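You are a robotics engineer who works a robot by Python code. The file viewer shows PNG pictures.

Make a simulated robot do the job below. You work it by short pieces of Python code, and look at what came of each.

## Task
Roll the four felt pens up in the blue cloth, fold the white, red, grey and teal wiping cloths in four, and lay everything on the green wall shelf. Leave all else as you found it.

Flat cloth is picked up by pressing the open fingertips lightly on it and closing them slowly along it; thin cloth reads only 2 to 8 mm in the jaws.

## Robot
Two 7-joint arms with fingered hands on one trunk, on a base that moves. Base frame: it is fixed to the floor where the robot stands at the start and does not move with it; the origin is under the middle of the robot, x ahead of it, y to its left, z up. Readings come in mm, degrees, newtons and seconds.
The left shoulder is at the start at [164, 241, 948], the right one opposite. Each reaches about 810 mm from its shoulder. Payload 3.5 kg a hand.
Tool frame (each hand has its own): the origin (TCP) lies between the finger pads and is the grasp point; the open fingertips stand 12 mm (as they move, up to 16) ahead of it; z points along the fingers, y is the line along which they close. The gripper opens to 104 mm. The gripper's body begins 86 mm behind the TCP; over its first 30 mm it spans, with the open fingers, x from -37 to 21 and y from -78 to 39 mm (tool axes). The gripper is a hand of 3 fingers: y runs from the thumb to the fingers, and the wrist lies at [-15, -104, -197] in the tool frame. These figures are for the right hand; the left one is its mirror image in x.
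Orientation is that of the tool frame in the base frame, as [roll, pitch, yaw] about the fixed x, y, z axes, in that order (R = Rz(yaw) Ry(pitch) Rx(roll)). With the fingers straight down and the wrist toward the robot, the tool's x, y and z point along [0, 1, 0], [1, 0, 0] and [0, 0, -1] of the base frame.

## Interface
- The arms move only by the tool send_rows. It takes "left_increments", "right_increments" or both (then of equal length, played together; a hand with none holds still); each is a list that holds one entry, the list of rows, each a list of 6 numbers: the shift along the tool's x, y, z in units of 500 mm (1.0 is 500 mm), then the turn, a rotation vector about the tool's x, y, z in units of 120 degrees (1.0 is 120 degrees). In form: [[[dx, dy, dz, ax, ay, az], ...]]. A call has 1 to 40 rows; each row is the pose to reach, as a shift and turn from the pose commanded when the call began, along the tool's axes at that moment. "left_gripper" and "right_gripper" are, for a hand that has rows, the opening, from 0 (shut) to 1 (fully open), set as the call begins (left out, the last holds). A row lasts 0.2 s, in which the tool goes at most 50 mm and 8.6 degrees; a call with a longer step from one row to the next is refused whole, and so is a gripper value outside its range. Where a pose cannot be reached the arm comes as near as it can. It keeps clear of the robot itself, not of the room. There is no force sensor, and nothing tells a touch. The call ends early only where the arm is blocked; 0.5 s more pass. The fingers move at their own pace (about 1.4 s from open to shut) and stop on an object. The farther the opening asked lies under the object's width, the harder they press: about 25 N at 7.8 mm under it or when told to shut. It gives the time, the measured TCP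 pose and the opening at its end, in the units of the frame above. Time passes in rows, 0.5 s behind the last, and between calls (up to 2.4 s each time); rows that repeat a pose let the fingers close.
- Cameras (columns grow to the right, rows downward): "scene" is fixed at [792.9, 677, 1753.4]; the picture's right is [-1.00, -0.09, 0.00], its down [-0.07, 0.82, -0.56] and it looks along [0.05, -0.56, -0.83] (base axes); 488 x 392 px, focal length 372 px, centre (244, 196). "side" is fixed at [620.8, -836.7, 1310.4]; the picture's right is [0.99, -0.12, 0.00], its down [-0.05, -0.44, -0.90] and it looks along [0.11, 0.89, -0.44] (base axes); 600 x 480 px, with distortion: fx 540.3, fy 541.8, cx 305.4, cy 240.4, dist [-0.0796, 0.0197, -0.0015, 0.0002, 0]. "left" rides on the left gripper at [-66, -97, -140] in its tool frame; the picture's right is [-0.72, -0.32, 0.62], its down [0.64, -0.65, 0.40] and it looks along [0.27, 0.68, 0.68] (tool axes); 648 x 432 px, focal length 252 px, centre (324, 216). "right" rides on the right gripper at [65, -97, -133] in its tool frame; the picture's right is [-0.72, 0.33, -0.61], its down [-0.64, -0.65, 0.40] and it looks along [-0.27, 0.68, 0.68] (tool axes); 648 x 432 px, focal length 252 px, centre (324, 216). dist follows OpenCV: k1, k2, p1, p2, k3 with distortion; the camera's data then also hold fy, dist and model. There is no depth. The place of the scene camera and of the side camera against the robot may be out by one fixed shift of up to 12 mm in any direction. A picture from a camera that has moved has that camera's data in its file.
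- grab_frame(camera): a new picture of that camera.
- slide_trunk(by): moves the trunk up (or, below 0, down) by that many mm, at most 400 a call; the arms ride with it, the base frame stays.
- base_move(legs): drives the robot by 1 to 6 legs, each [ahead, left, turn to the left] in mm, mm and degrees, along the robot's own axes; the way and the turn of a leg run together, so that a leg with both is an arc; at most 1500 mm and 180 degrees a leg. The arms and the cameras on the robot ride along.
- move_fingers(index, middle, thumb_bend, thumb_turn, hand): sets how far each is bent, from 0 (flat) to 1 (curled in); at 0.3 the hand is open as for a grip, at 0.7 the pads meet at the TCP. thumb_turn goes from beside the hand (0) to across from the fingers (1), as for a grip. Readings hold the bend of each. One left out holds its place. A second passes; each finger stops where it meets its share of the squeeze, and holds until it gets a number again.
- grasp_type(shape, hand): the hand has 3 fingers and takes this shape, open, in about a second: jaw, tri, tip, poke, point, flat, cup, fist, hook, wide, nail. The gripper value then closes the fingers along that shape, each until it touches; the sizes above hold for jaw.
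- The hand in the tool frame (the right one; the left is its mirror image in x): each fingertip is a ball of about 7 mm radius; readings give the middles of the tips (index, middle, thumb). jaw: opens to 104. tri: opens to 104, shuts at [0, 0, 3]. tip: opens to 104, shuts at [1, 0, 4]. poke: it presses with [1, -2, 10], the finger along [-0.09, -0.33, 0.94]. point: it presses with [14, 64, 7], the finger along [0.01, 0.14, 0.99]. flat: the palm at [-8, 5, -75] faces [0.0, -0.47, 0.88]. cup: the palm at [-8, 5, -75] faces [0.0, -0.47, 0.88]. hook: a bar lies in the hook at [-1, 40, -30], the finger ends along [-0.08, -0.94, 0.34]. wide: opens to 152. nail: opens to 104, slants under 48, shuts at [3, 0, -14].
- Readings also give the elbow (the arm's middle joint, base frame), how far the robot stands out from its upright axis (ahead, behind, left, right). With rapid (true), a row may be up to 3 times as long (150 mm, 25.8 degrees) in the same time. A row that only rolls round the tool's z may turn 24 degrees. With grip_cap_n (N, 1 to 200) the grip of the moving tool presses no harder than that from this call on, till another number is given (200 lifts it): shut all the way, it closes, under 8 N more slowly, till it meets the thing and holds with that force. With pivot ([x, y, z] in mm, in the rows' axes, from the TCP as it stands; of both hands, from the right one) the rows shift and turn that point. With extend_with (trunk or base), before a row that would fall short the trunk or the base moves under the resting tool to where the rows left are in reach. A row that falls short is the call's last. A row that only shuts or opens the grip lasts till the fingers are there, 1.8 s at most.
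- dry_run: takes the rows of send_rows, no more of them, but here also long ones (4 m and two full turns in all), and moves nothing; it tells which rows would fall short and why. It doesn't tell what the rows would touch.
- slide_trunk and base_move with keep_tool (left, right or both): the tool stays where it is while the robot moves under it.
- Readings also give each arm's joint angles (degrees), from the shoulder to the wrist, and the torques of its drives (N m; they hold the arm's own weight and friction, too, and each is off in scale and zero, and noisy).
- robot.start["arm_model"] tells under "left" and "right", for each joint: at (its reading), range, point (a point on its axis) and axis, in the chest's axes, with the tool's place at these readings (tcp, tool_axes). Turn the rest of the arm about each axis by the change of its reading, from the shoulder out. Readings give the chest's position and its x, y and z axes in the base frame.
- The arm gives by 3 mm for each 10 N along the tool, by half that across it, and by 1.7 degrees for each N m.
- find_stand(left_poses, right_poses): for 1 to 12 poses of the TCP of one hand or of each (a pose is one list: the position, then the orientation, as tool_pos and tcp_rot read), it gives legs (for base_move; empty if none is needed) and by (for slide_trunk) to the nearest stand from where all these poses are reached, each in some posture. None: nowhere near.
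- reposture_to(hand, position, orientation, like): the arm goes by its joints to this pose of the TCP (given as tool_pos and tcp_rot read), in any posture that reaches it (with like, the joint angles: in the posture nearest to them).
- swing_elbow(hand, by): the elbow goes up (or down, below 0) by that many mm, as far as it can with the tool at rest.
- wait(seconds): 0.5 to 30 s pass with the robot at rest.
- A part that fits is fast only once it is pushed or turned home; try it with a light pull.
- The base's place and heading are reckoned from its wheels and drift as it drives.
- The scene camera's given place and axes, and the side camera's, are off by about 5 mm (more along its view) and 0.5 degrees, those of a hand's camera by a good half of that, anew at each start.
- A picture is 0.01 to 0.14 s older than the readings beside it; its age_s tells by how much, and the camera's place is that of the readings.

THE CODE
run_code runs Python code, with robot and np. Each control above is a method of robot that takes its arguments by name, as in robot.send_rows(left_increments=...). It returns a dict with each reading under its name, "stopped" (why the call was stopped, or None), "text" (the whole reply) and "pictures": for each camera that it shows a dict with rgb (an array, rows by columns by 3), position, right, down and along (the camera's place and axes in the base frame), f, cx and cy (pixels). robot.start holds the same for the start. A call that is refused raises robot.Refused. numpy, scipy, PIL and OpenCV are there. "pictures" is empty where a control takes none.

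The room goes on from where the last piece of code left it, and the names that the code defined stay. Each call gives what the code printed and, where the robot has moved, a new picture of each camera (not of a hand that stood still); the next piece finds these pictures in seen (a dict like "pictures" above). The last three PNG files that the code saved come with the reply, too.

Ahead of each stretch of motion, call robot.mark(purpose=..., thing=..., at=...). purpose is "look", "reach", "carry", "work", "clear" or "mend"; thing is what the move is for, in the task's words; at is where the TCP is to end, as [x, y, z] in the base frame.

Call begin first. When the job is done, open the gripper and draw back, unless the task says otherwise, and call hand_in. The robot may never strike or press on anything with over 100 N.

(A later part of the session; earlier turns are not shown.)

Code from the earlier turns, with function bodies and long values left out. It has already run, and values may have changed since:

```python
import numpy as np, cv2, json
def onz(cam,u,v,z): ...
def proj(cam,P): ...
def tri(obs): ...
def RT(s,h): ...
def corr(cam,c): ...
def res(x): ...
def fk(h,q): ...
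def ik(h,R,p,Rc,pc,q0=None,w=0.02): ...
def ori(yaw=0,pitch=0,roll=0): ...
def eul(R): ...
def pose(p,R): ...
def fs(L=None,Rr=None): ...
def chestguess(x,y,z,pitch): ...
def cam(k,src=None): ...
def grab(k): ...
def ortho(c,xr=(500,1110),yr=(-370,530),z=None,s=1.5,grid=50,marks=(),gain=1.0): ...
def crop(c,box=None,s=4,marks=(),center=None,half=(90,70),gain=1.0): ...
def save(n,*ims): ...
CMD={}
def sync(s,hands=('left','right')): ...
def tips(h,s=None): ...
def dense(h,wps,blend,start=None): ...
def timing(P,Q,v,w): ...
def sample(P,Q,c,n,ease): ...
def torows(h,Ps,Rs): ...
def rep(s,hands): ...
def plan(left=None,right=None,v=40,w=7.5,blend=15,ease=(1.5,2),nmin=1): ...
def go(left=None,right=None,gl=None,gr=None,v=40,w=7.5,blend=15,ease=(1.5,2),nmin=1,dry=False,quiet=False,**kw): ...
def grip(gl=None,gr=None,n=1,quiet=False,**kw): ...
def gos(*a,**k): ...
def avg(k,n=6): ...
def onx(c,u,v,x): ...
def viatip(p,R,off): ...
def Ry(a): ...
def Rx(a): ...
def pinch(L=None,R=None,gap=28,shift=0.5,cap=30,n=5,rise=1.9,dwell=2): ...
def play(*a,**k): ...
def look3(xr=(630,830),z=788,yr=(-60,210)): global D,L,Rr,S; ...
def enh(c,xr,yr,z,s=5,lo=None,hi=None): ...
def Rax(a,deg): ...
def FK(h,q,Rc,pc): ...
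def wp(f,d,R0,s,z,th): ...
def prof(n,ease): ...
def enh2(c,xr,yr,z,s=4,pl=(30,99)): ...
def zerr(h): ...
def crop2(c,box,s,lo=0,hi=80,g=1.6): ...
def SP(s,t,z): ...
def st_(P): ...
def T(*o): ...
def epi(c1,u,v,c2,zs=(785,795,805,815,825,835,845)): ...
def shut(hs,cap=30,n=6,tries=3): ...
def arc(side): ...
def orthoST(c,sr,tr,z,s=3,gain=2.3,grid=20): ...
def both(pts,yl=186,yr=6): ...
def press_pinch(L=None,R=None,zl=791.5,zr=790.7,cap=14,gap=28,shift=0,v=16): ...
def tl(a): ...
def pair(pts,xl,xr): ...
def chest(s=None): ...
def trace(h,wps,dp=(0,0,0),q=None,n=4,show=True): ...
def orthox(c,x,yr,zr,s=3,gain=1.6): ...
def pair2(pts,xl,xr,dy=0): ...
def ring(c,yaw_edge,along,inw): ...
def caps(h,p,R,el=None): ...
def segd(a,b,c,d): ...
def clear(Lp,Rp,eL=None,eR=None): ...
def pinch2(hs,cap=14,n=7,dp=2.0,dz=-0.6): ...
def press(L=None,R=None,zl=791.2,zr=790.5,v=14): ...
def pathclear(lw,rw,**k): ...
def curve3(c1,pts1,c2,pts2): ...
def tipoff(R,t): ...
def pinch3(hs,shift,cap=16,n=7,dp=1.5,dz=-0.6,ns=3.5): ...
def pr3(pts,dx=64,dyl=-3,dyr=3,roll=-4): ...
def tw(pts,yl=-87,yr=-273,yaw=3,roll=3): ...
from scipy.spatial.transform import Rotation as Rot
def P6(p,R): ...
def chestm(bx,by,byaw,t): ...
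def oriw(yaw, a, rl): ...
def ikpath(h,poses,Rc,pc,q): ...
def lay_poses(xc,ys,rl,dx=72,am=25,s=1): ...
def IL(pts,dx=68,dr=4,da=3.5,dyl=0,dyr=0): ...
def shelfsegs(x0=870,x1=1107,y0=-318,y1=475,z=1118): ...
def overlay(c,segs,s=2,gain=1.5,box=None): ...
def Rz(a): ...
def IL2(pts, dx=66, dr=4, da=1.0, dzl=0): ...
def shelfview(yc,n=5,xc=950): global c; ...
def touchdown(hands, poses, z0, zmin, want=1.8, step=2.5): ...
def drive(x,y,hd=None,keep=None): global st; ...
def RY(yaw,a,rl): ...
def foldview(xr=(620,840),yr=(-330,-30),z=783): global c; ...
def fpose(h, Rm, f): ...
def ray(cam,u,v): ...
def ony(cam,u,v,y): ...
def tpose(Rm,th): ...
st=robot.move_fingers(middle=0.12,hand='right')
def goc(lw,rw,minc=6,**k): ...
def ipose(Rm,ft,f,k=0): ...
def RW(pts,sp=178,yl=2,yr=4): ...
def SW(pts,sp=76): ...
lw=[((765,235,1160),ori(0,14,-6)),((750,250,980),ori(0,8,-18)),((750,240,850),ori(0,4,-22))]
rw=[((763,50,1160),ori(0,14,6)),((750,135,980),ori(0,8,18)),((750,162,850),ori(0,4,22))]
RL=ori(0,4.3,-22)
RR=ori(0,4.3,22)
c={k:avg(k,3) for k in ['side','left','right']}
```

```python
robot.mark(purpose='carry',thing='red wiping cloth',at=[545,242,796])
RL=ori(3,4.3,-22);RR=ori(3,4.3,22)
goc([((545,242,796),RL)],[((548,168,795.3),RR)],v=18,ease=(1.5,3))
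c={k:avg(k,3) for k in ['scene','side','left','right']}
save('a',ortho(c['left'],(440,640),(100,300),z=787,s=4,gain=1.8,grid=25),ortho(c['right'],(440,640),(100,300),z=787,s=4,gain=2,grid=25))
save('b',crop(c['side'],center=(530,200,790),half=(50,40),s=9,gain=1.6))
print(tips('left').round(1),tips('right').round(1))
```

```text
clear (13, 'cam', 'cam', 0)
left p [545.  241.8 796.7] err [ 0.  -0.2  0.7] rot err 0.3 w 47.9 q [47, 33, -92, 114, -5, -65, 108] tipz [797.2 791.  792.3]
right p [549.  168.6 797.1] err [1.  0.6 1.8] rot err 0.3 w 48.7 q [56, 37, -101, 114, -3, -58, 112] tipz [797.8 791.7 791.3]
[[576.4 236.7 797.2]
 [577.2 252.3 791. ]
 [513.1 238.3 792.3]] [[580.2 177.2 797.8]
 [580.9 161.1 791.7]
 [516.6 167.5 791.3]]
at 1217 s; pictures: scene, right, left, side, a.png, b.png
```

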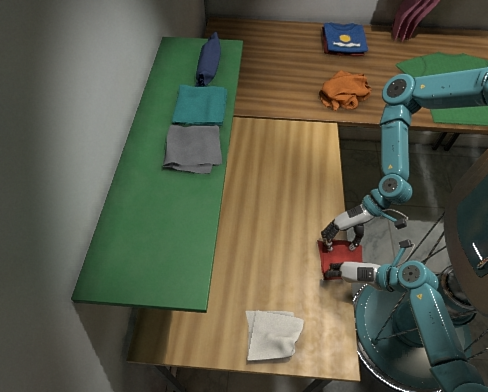

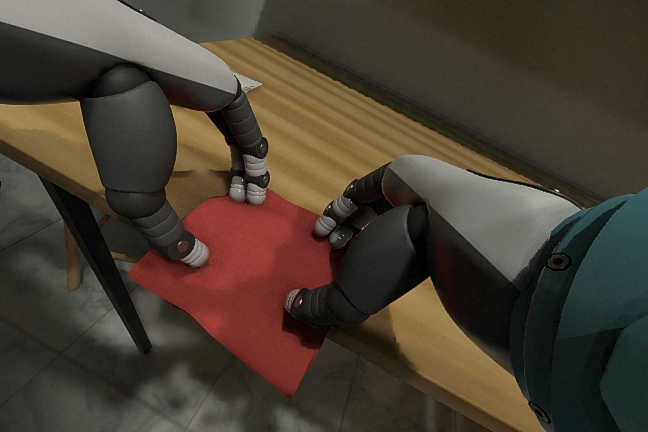

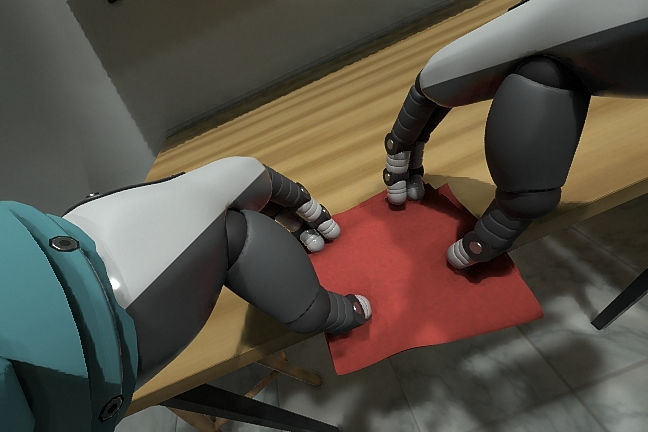

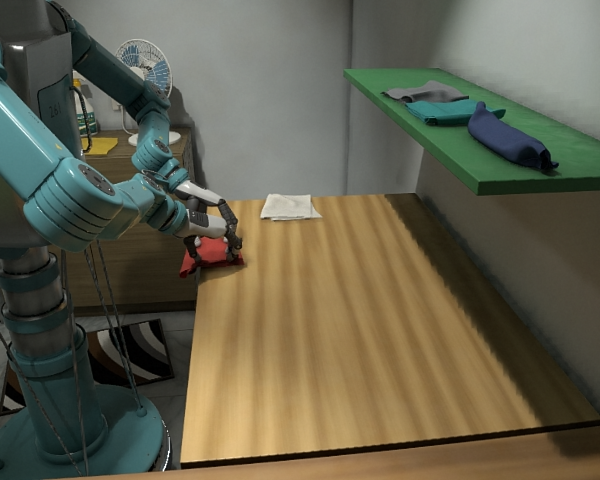

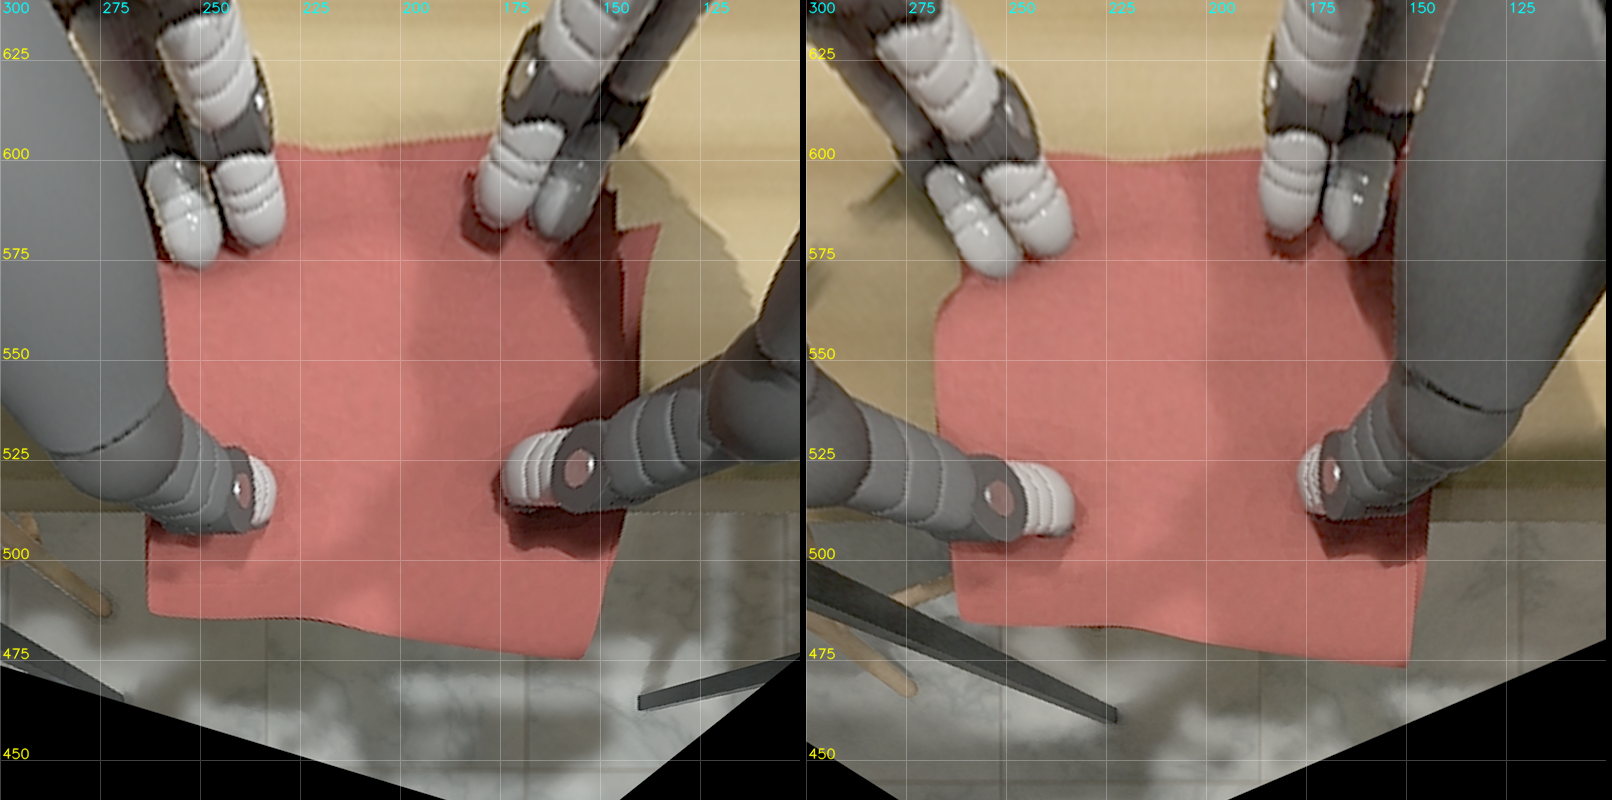

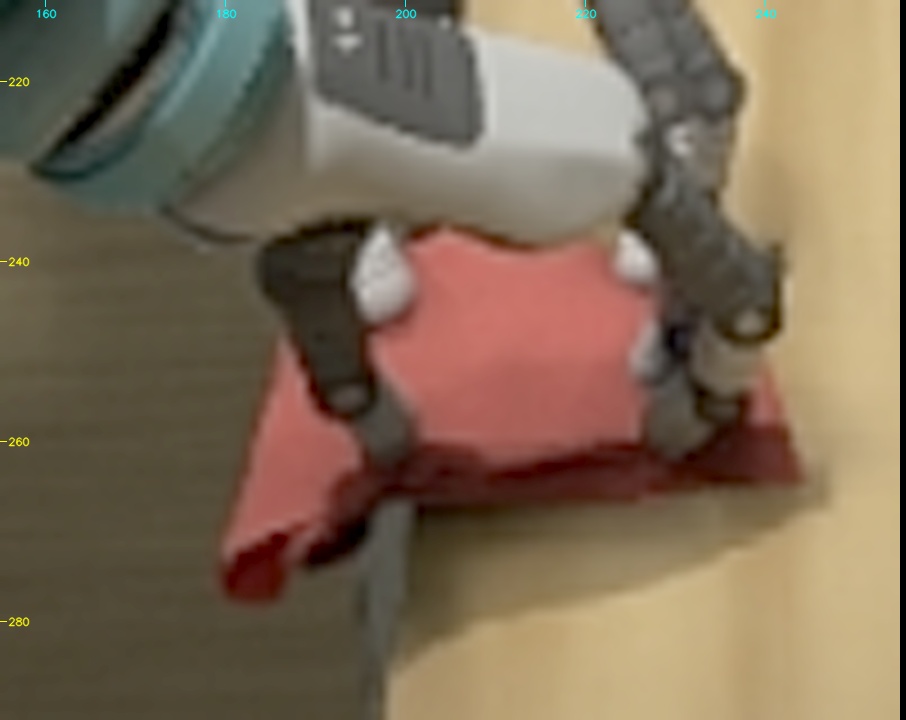

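```python
robot.mark(purpose='reach',thing='red wiping cloth',at=[509,238,785])
goc([((541,243,812),ori(2,7,-22))],None,v=20,quiet=True,ease=(1,1))
lw=[((530,244,829),ori(0,14,-23)),((494,244,829),ori(0,35,-24)),((477,242,799),ori(0,58,-23)),((488,239,786),ori(0,72,-22)),((509,238,785),ori(0,75,-22))]
goc(lw,None,gl=68,v=25,ease=(1,3))
c={k:avg(k,3) for k in ['side','left','right']}
save('a',crop(c['left'],box=(230,130,560,400),s=3,gain=2),crop(c['right'],box=(60,100,380,420),s=2.6,gain=2))
save('b',crop(c['side'],center=(520,200,790),half=(50,40),s=9,gain=1.6))
print(tips('left').round(1),tips('right').round(1),zerr('right'))
```

```text
clear (17, 'cam', 'cam', 0)
clear (19, 'cam', 'cam', 0)
left p [508.3 237.9 785.5] err [-0.7 -0.1  0.5] rot err 0.3 w 67.5 q [26, 15, -106, 63, -98, -94, 144] tipz [825.  823.1 744. ]
[[520.3 231.  825. ]
 [526.2 246.3 823.1]
 [500.8 236.8 744. ]] [[579.2 177.1 797.7]
 [580.1 161.1 791.6]
 [516.7 168.2 791.8]] 1.7000000000000455
at 1220 s; pictures: scene, left, side, a.png, b.png
```

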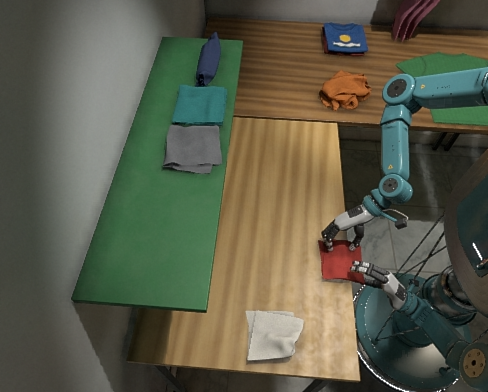

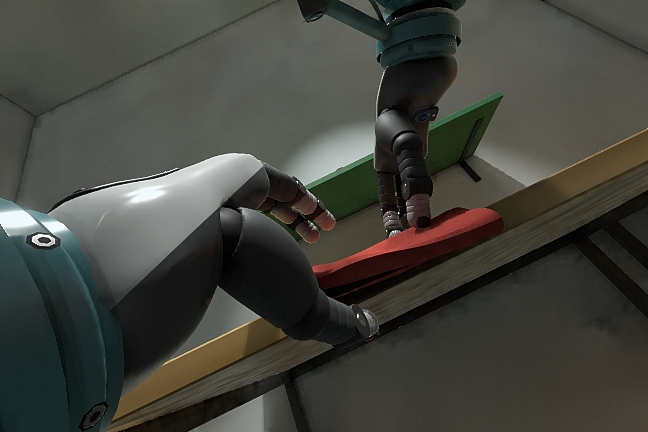

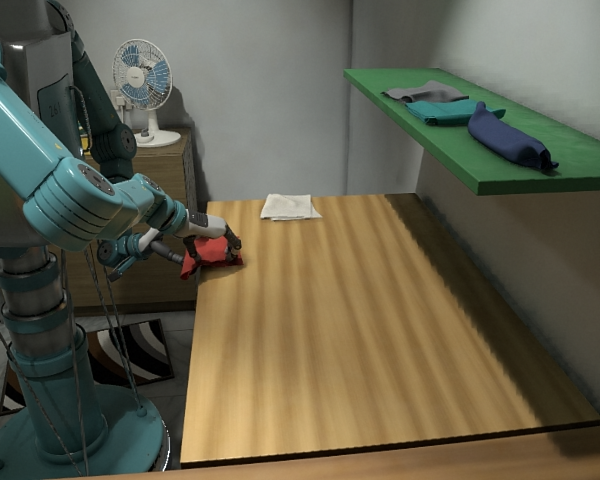

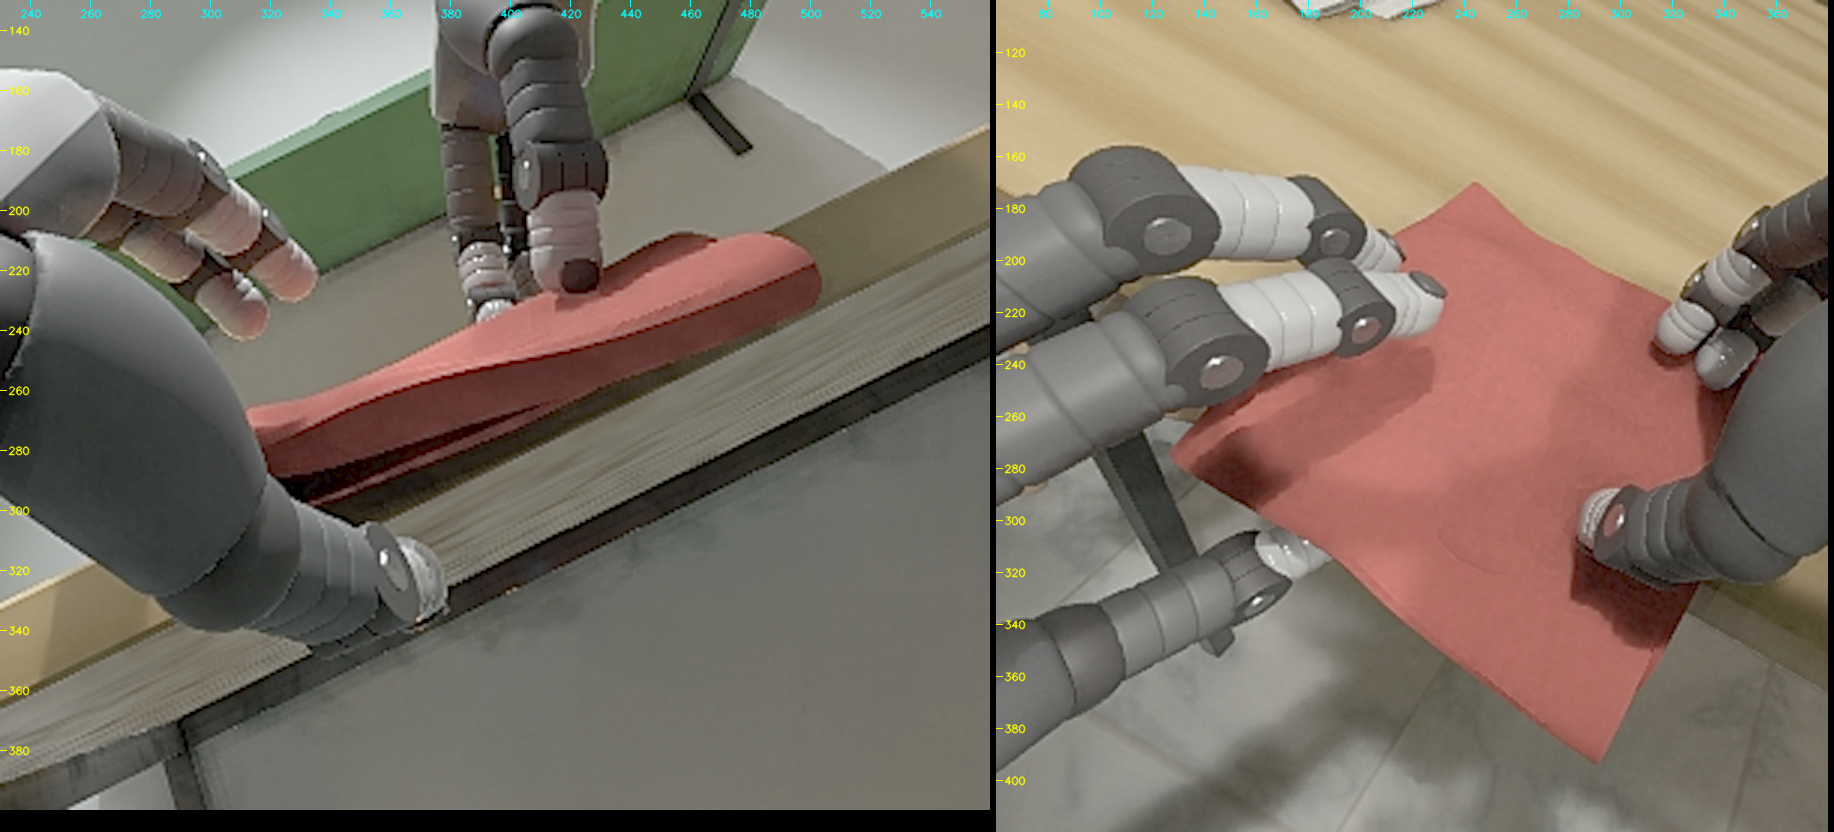

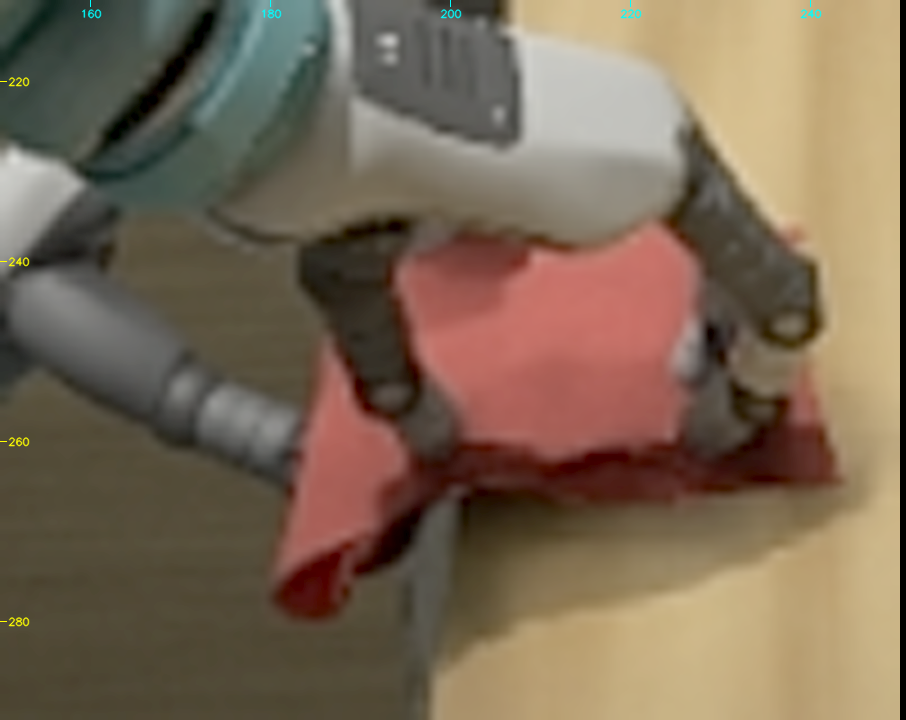

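```python
for u,v in [(540,182),(250,322.7)]: print(onz(c['left'],u,v,780.5))
for u,v in [(60+(1700-996)/2.6,100+598/2.6),(60+(1800-996)/2.6,100+655/2.6)]: print(onz(c['right'],u,v,756))
save('a',ortho(c['right'],(450,560),(100,330),z=780.5,s=6,gain=2,grid=10))
```

```text
[522.9  79.3 780.5]
[519.9 309.1 780.5]
[529.5 136.3 756. ]
[529.3 103.7 756. ]
at 1220 s; pictures: a.png
```

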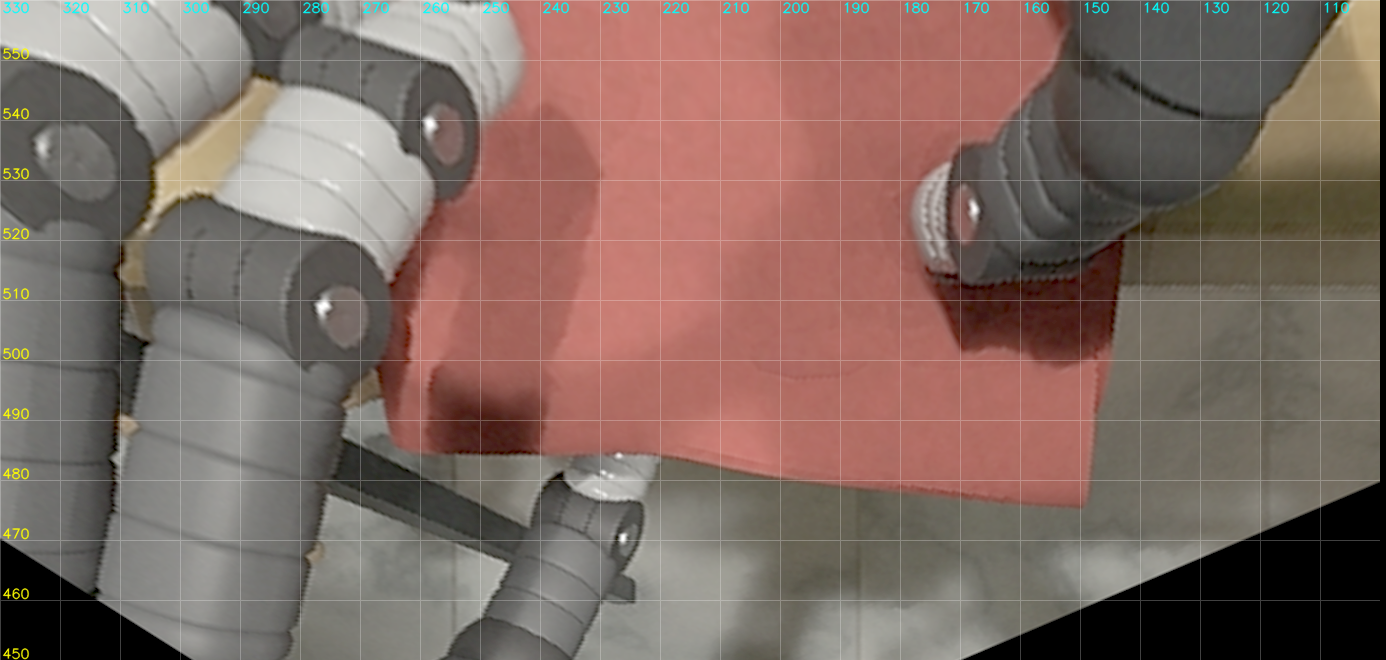

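```python
robot.mark(purpose='reach',thing='red wiping cloth',at=[509,238,788])
go([((509,238,788),ori(0,75,-22))],None,gl=0,v=5,nmin=6,grip_cap_n=18)
c={k:avg(k,3) for k in ['side','left','right']}
save('a',crop(c['left'],box=(230,130,560,400),s=3,gain=2),crop(c['right'],box=(60,100,380,420),s=2.6,gain=2))
save('b',crop(c['side'],center=(520,200,790),half=(50,40),s=9,gain=1.6))
print(tips('left').round(1),st['left_fingertips'],zerr('right'))
```

```text
left p [508.5 237.9 788.7] err [-0.5 -0.1  0.7] rot err 0.3 w 0.0 q [26, 16, -106, 64, -98, -93, 143] tipz [791.1 790.9 776.1]
[[511.4 232.1 791.1]
 [518.7 246.1 790.9]
 [509.6 235.9 776.1]] [[-4.5, 3.1, 4.2], [11.1, 4.8, 5.5], [-0.3, -11.9, 4.8]] 1.6000000000000227
at 1223 s; pictures: scene, left, side, a.png, b.png
```

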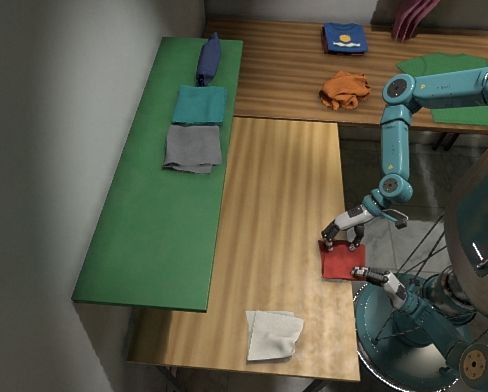

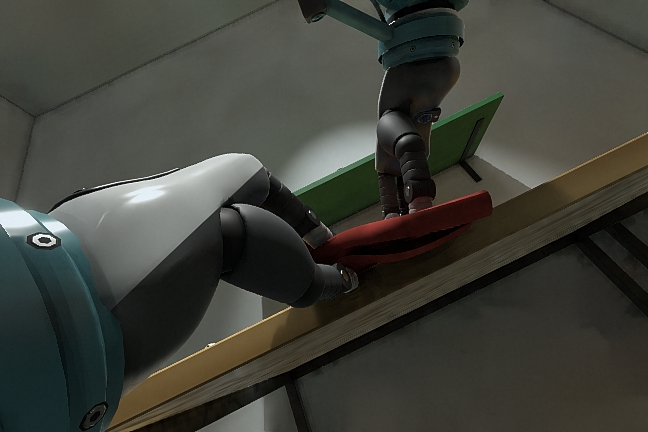

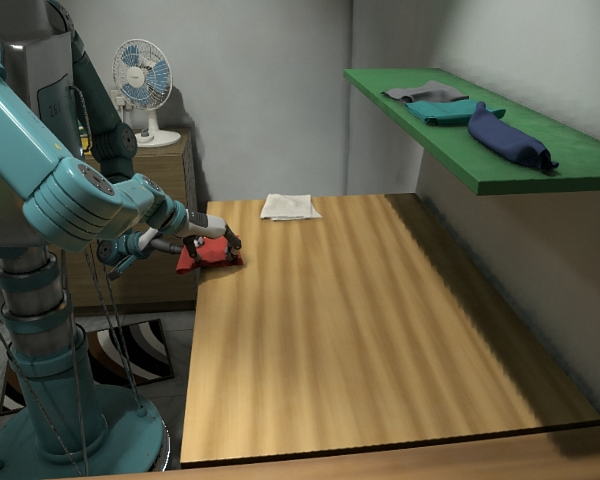

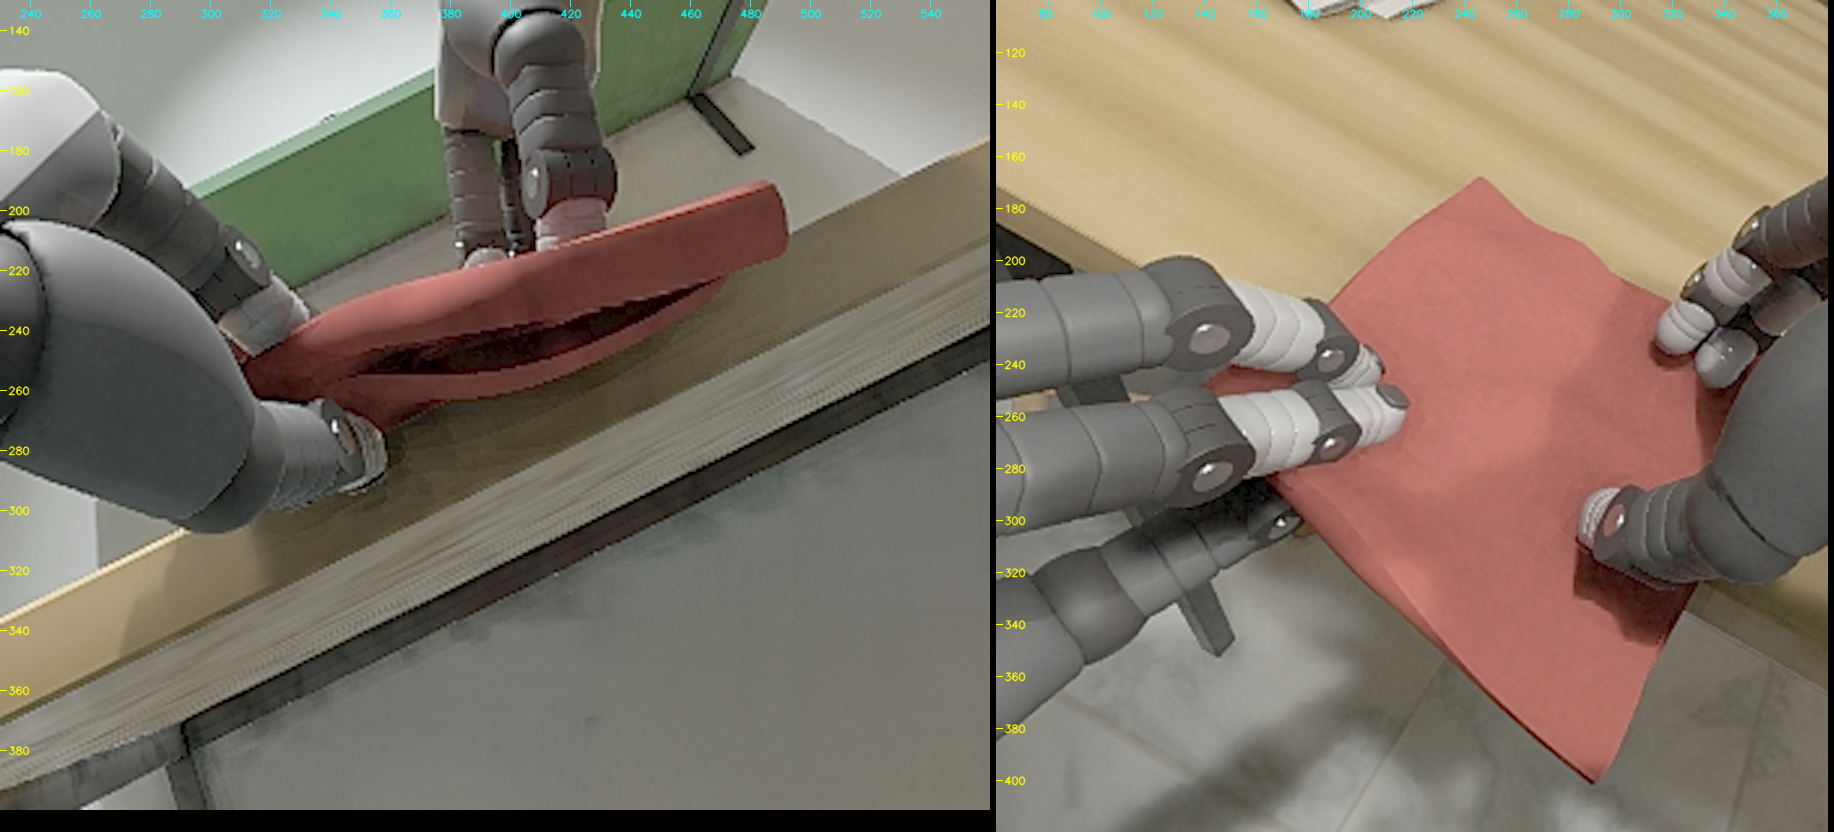

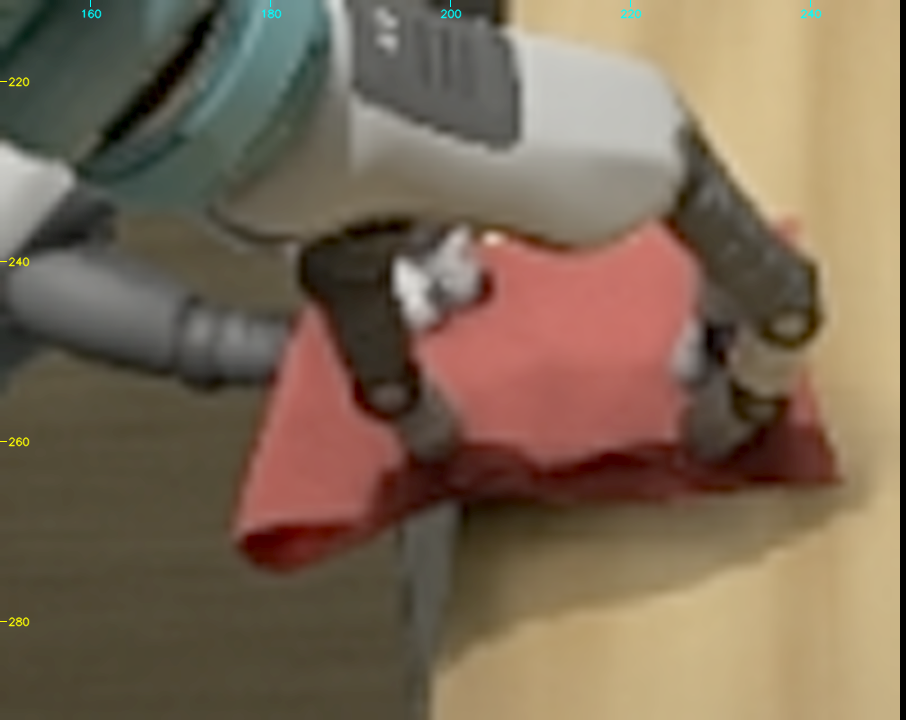

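```python
for u,v in [(400,262),(440,243),(465,228)]:
    print([onz(c['left'],u,v,z).round(0) for z in (765,770,775)])
robot.mark(purpose='reach',thing='red wiping cloth',at=[508,166,785])
goc([((500,238,789),ori(0,75,-22))],[((535,168,795.3),RR)],v=10,quiet=True,ease=(1,1))
goc(None,[((531,167,812),ori(2,7,22))],v=20,quiet=True,ease=(1,1))
rw=[((518,160,829),ori(0,14,24)),((478,158,829),ori(0,35,26)),((458,160,792),ori(0,58,26)),((472,162,774),ori(0,72,24)),((509,165,778),ori(0,75,23))]
goc(None,rw,gr=76,v=25,ease=(1,3))
c={k:avg(k,3) for k in ['side','left','right']}
save('a',crop(c['left'],box=(230,130,560,400),s=3,gain=2),crop(c['right'],box=(100,130,430,400),s=3,gain=2))
save('b',crop(c['side'],center=(520,200,790),half=(50,40),s=9,gain=1.6))
print(tips('right').round(1))
```

```text
[array([465., 207., 765.]), array([491., 202., 770.]), array([516., 197., 775.])]
[array([467., 185., 765.]), array([492., 176., 770.]), array([518., 167., 775.])]
[array([461., 174., 765.]), array([486., 162., 770.]), array([510., 150., 775.])]
clear (46, 'idx', 'th1', 1)
clear (47, 'idx', 'th1', 0)
clear (16, 'cam', 'cam', 11)
right p [509.4 165.3 777.4] err [ 0.4  0.3 -0.6] rot err 0.2 w 73.9 q [28, 16, -111, 61, -94, -97, 147] tipz [820.4 819.1 732. ]
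[[522.3 172.7 820.4]
 [529.7 157.  819.1]
 [499.8 165.7 732. ]]
at 1228 s; pictures: scene, right, left, side, a.png, b.png
```

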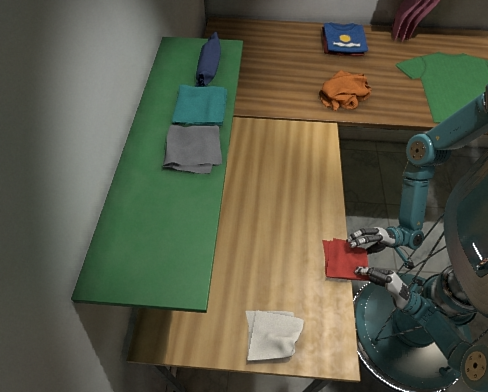

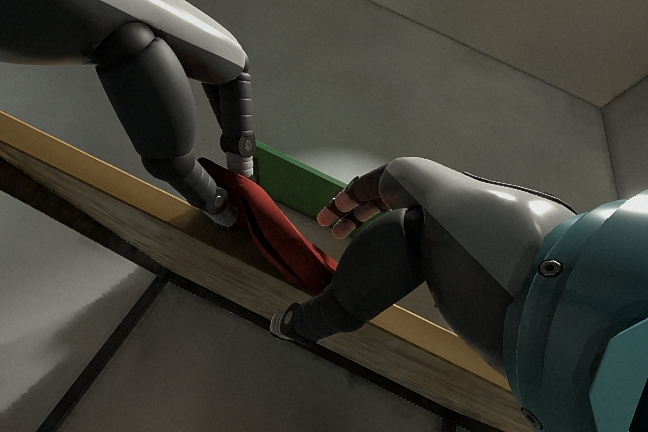

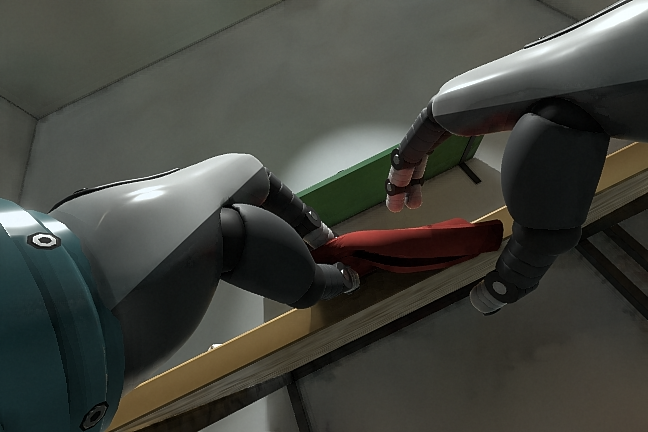

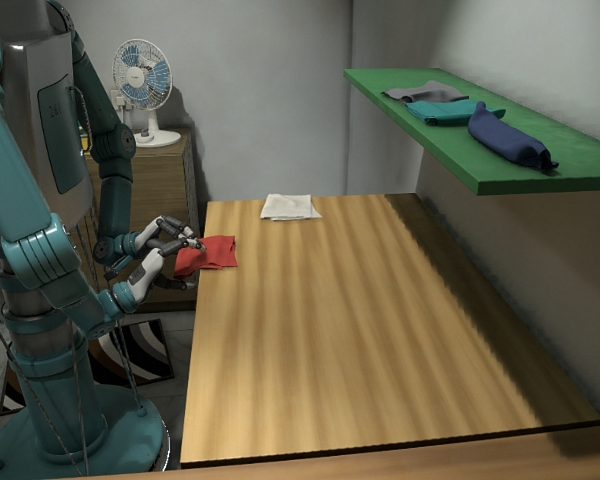

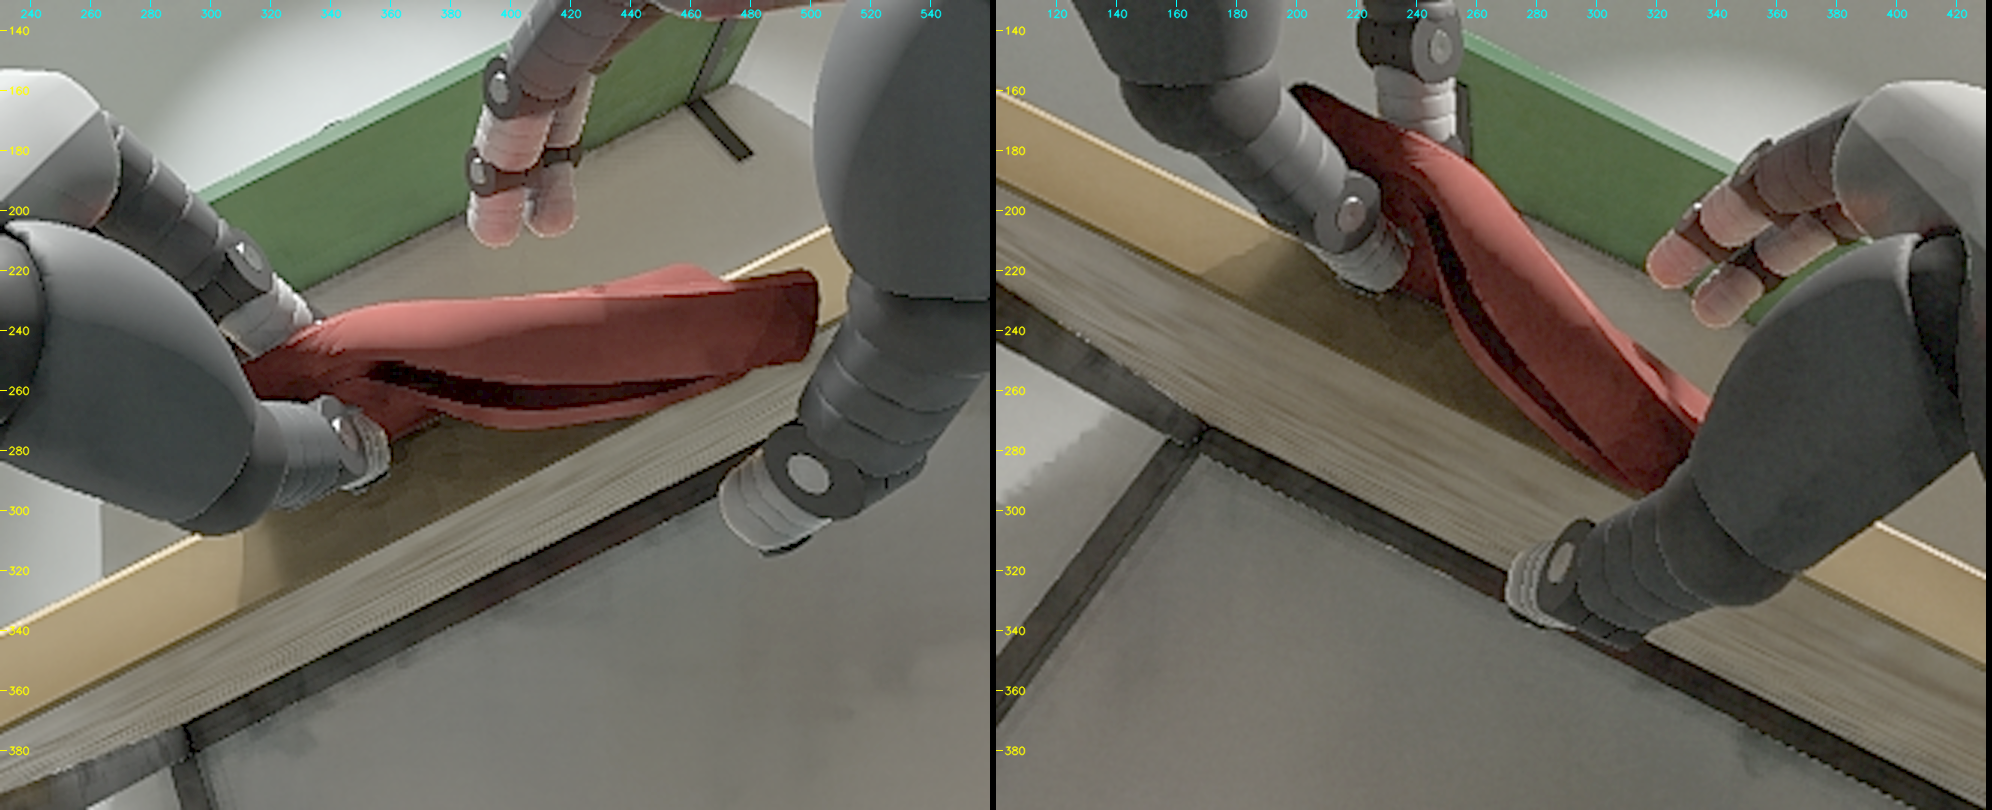

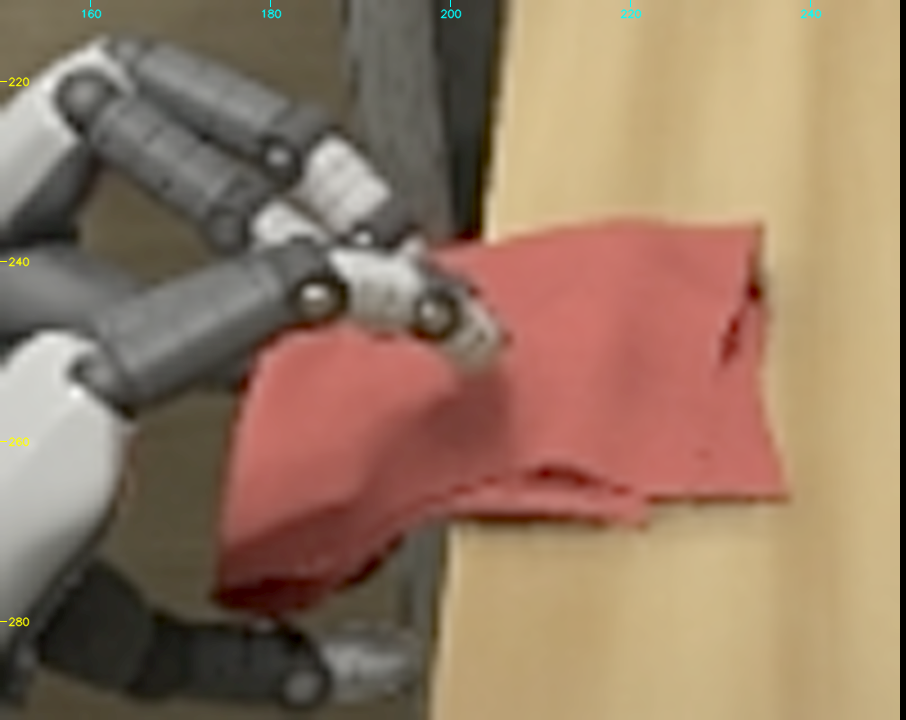

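```python
go(None,[((509,165,788),ori(0,75,23))],gr=0,v=5,nmin=7,grip_cap_n=18)
print(tips('right').round(1),st['right_fingertips'])
c={k:avg(k,3) for k in ['side','left','right']}
save('a',crop(c['left'],box=(230,130,560,400),s=3,gain=2),crop(c['right'],box=(100,130,430,400),s=3,gain=2))
save('b',crop(c['side'],center=(520,200,790),half=(50,40),s=9,gain=1.6))
```

```text
right p [509.7 165.2 788.6] err [0.7 0.2 0.6] rot err 0.1 w 0.0 q [29, 18, -111, 66, -94, -97, 145] tipz [792.8 794.5 777.9]
[[513.1 173.4 792.8]
 [520.3 157.  794.5]
 [509.7 165.2 777.9]] [[6.7, 4.9, 5.2], [-11.0, 8.5, 4.8], [-1.1, -10.3, 2.6]]
at 1232 s; pictures: scene, right, side, a.png, b.png
```

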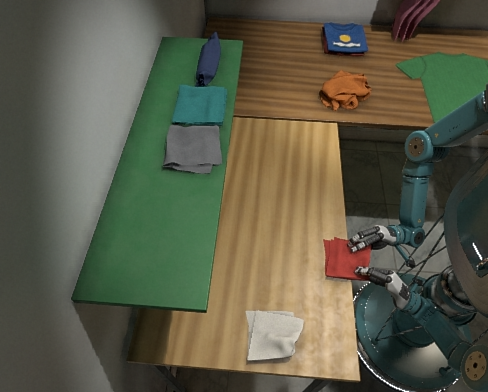

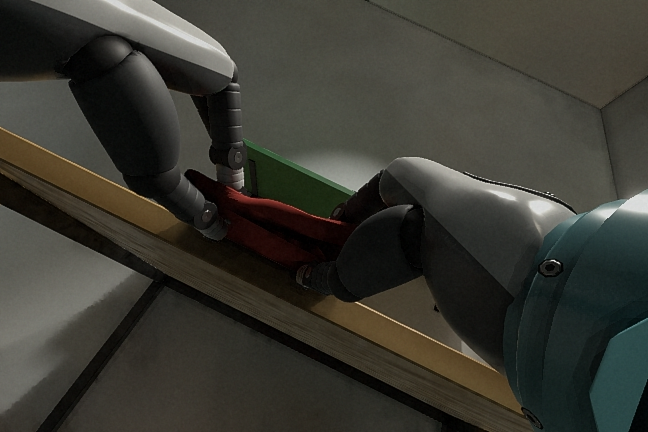

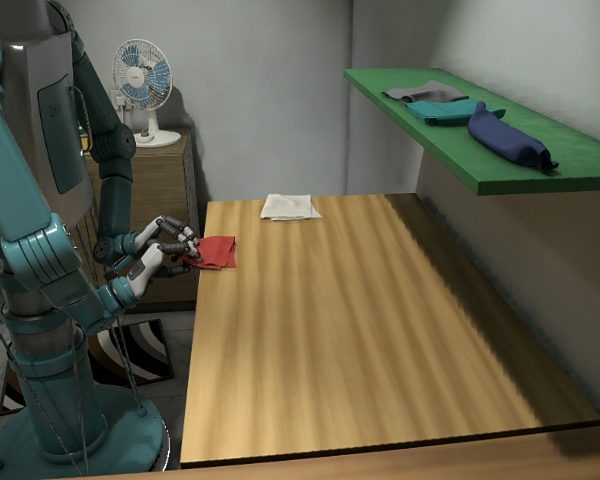

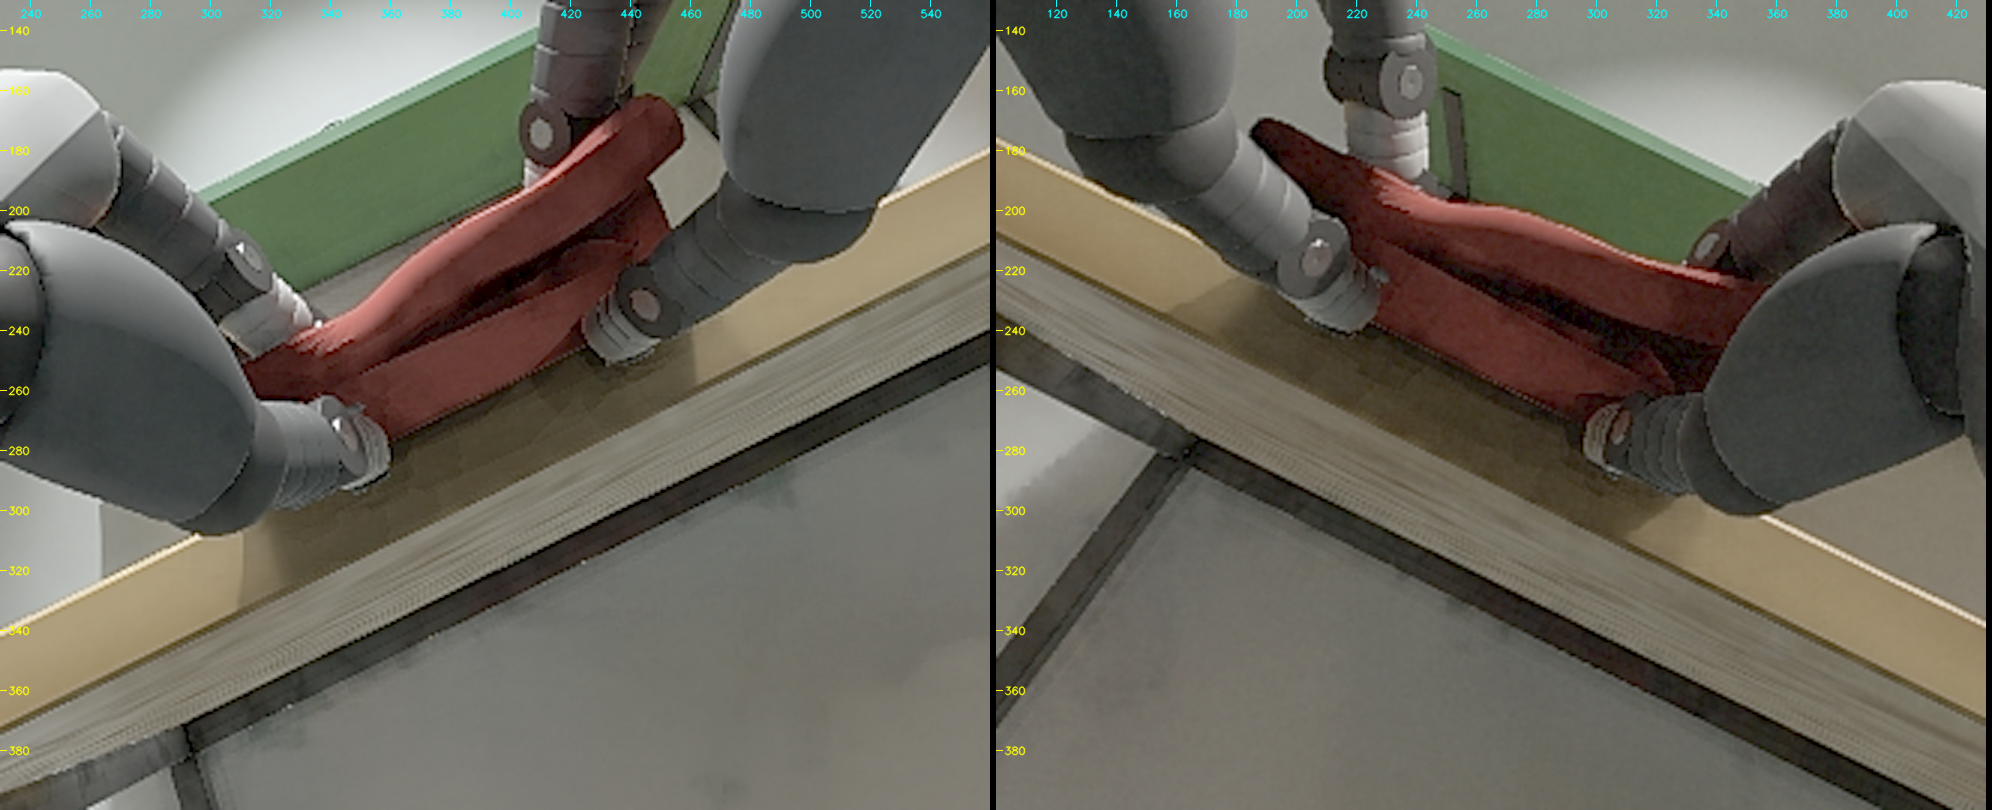

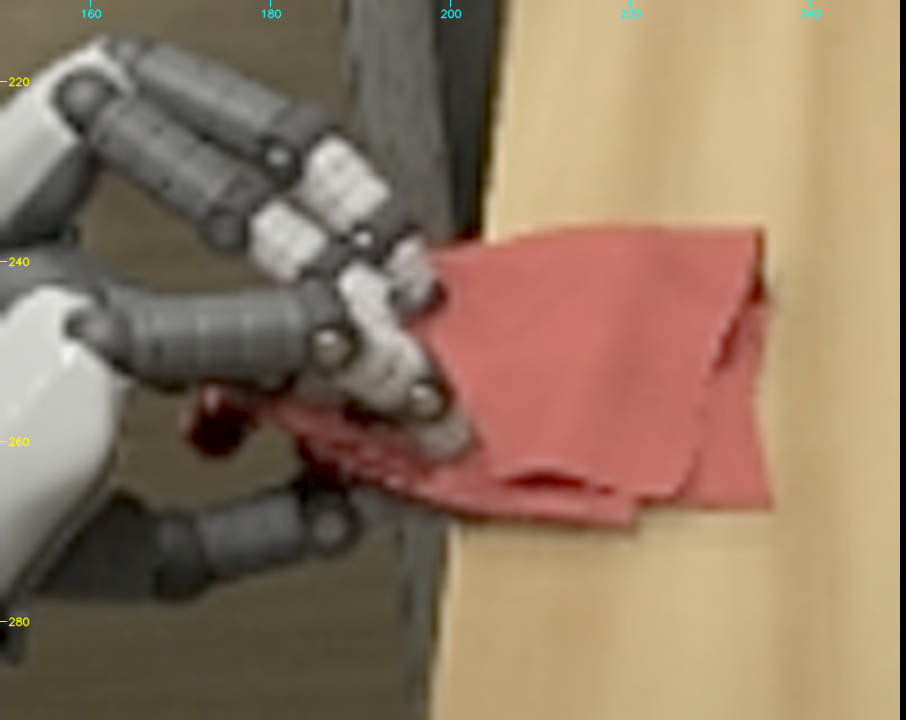

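```python
def SW2(pts,dx=-9,sp=73,rl=22,rr=23):
    """(x,yc,z,pitch[,yaw]) both hands side by side; dx = left x minus right x"""
    lw=[];rw=[]
    for q in pts:
        x,y,z,a=q[:4];ps=q[4] if len(q)>4 else 0
        d=Rot.from_euler('z',ps,degrees=True).apply([dx/2,sp/2,0])
        lw.append((tuple(np.array([x,y,z])+d),ori(ps,a,-rl)));rw.append((tuple(np.array([x,y,z])-d),ori(ps,a,rr)))
    return lw,rw
robot.mark(purpose='carry',thing='red wiping cloth',at=[575,246,930])
lw,rw=SW2([(510,202,820,75),(540,205,875,75),(580,210,930,75)])
goc(lw,rw,v=22)
c={k:avg(k,3) for k in ['scene','side','left','right']}
save('a',crop(c['left'],box=(260,130,590,432),s=2.8,gain=2),crop(c['right'],box=(60,130,390,432),s=2.8,gain=2))
save('b',crop(c['side'],center=(590,210,880),half=(50,45),s=9,gain=1.6),crop(c['scene'],center=(590,210,880),half=(45,45),s=9,gain=1.6))
```

```text
clear (15, 'cam', 'cam', 0)
left p [575.4 245.9 930.1] err [-0.1 -0.6  0.1] rot err 0.3 w 0.0 q [41, 31, -102, 102, -88, -81, 124] tipz [931.4 930.8 918. ]
right p [585.  173.4 930.2] err [ 0.5 -0.1  0.2] rot err 0.2 w 0.0 q [45, 31, -106, 101, -86, -84, 126] tipz [934.5 936.2 919.5]
at 1234 s; pictures: scene, right, left, side, a.png, b.png
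```

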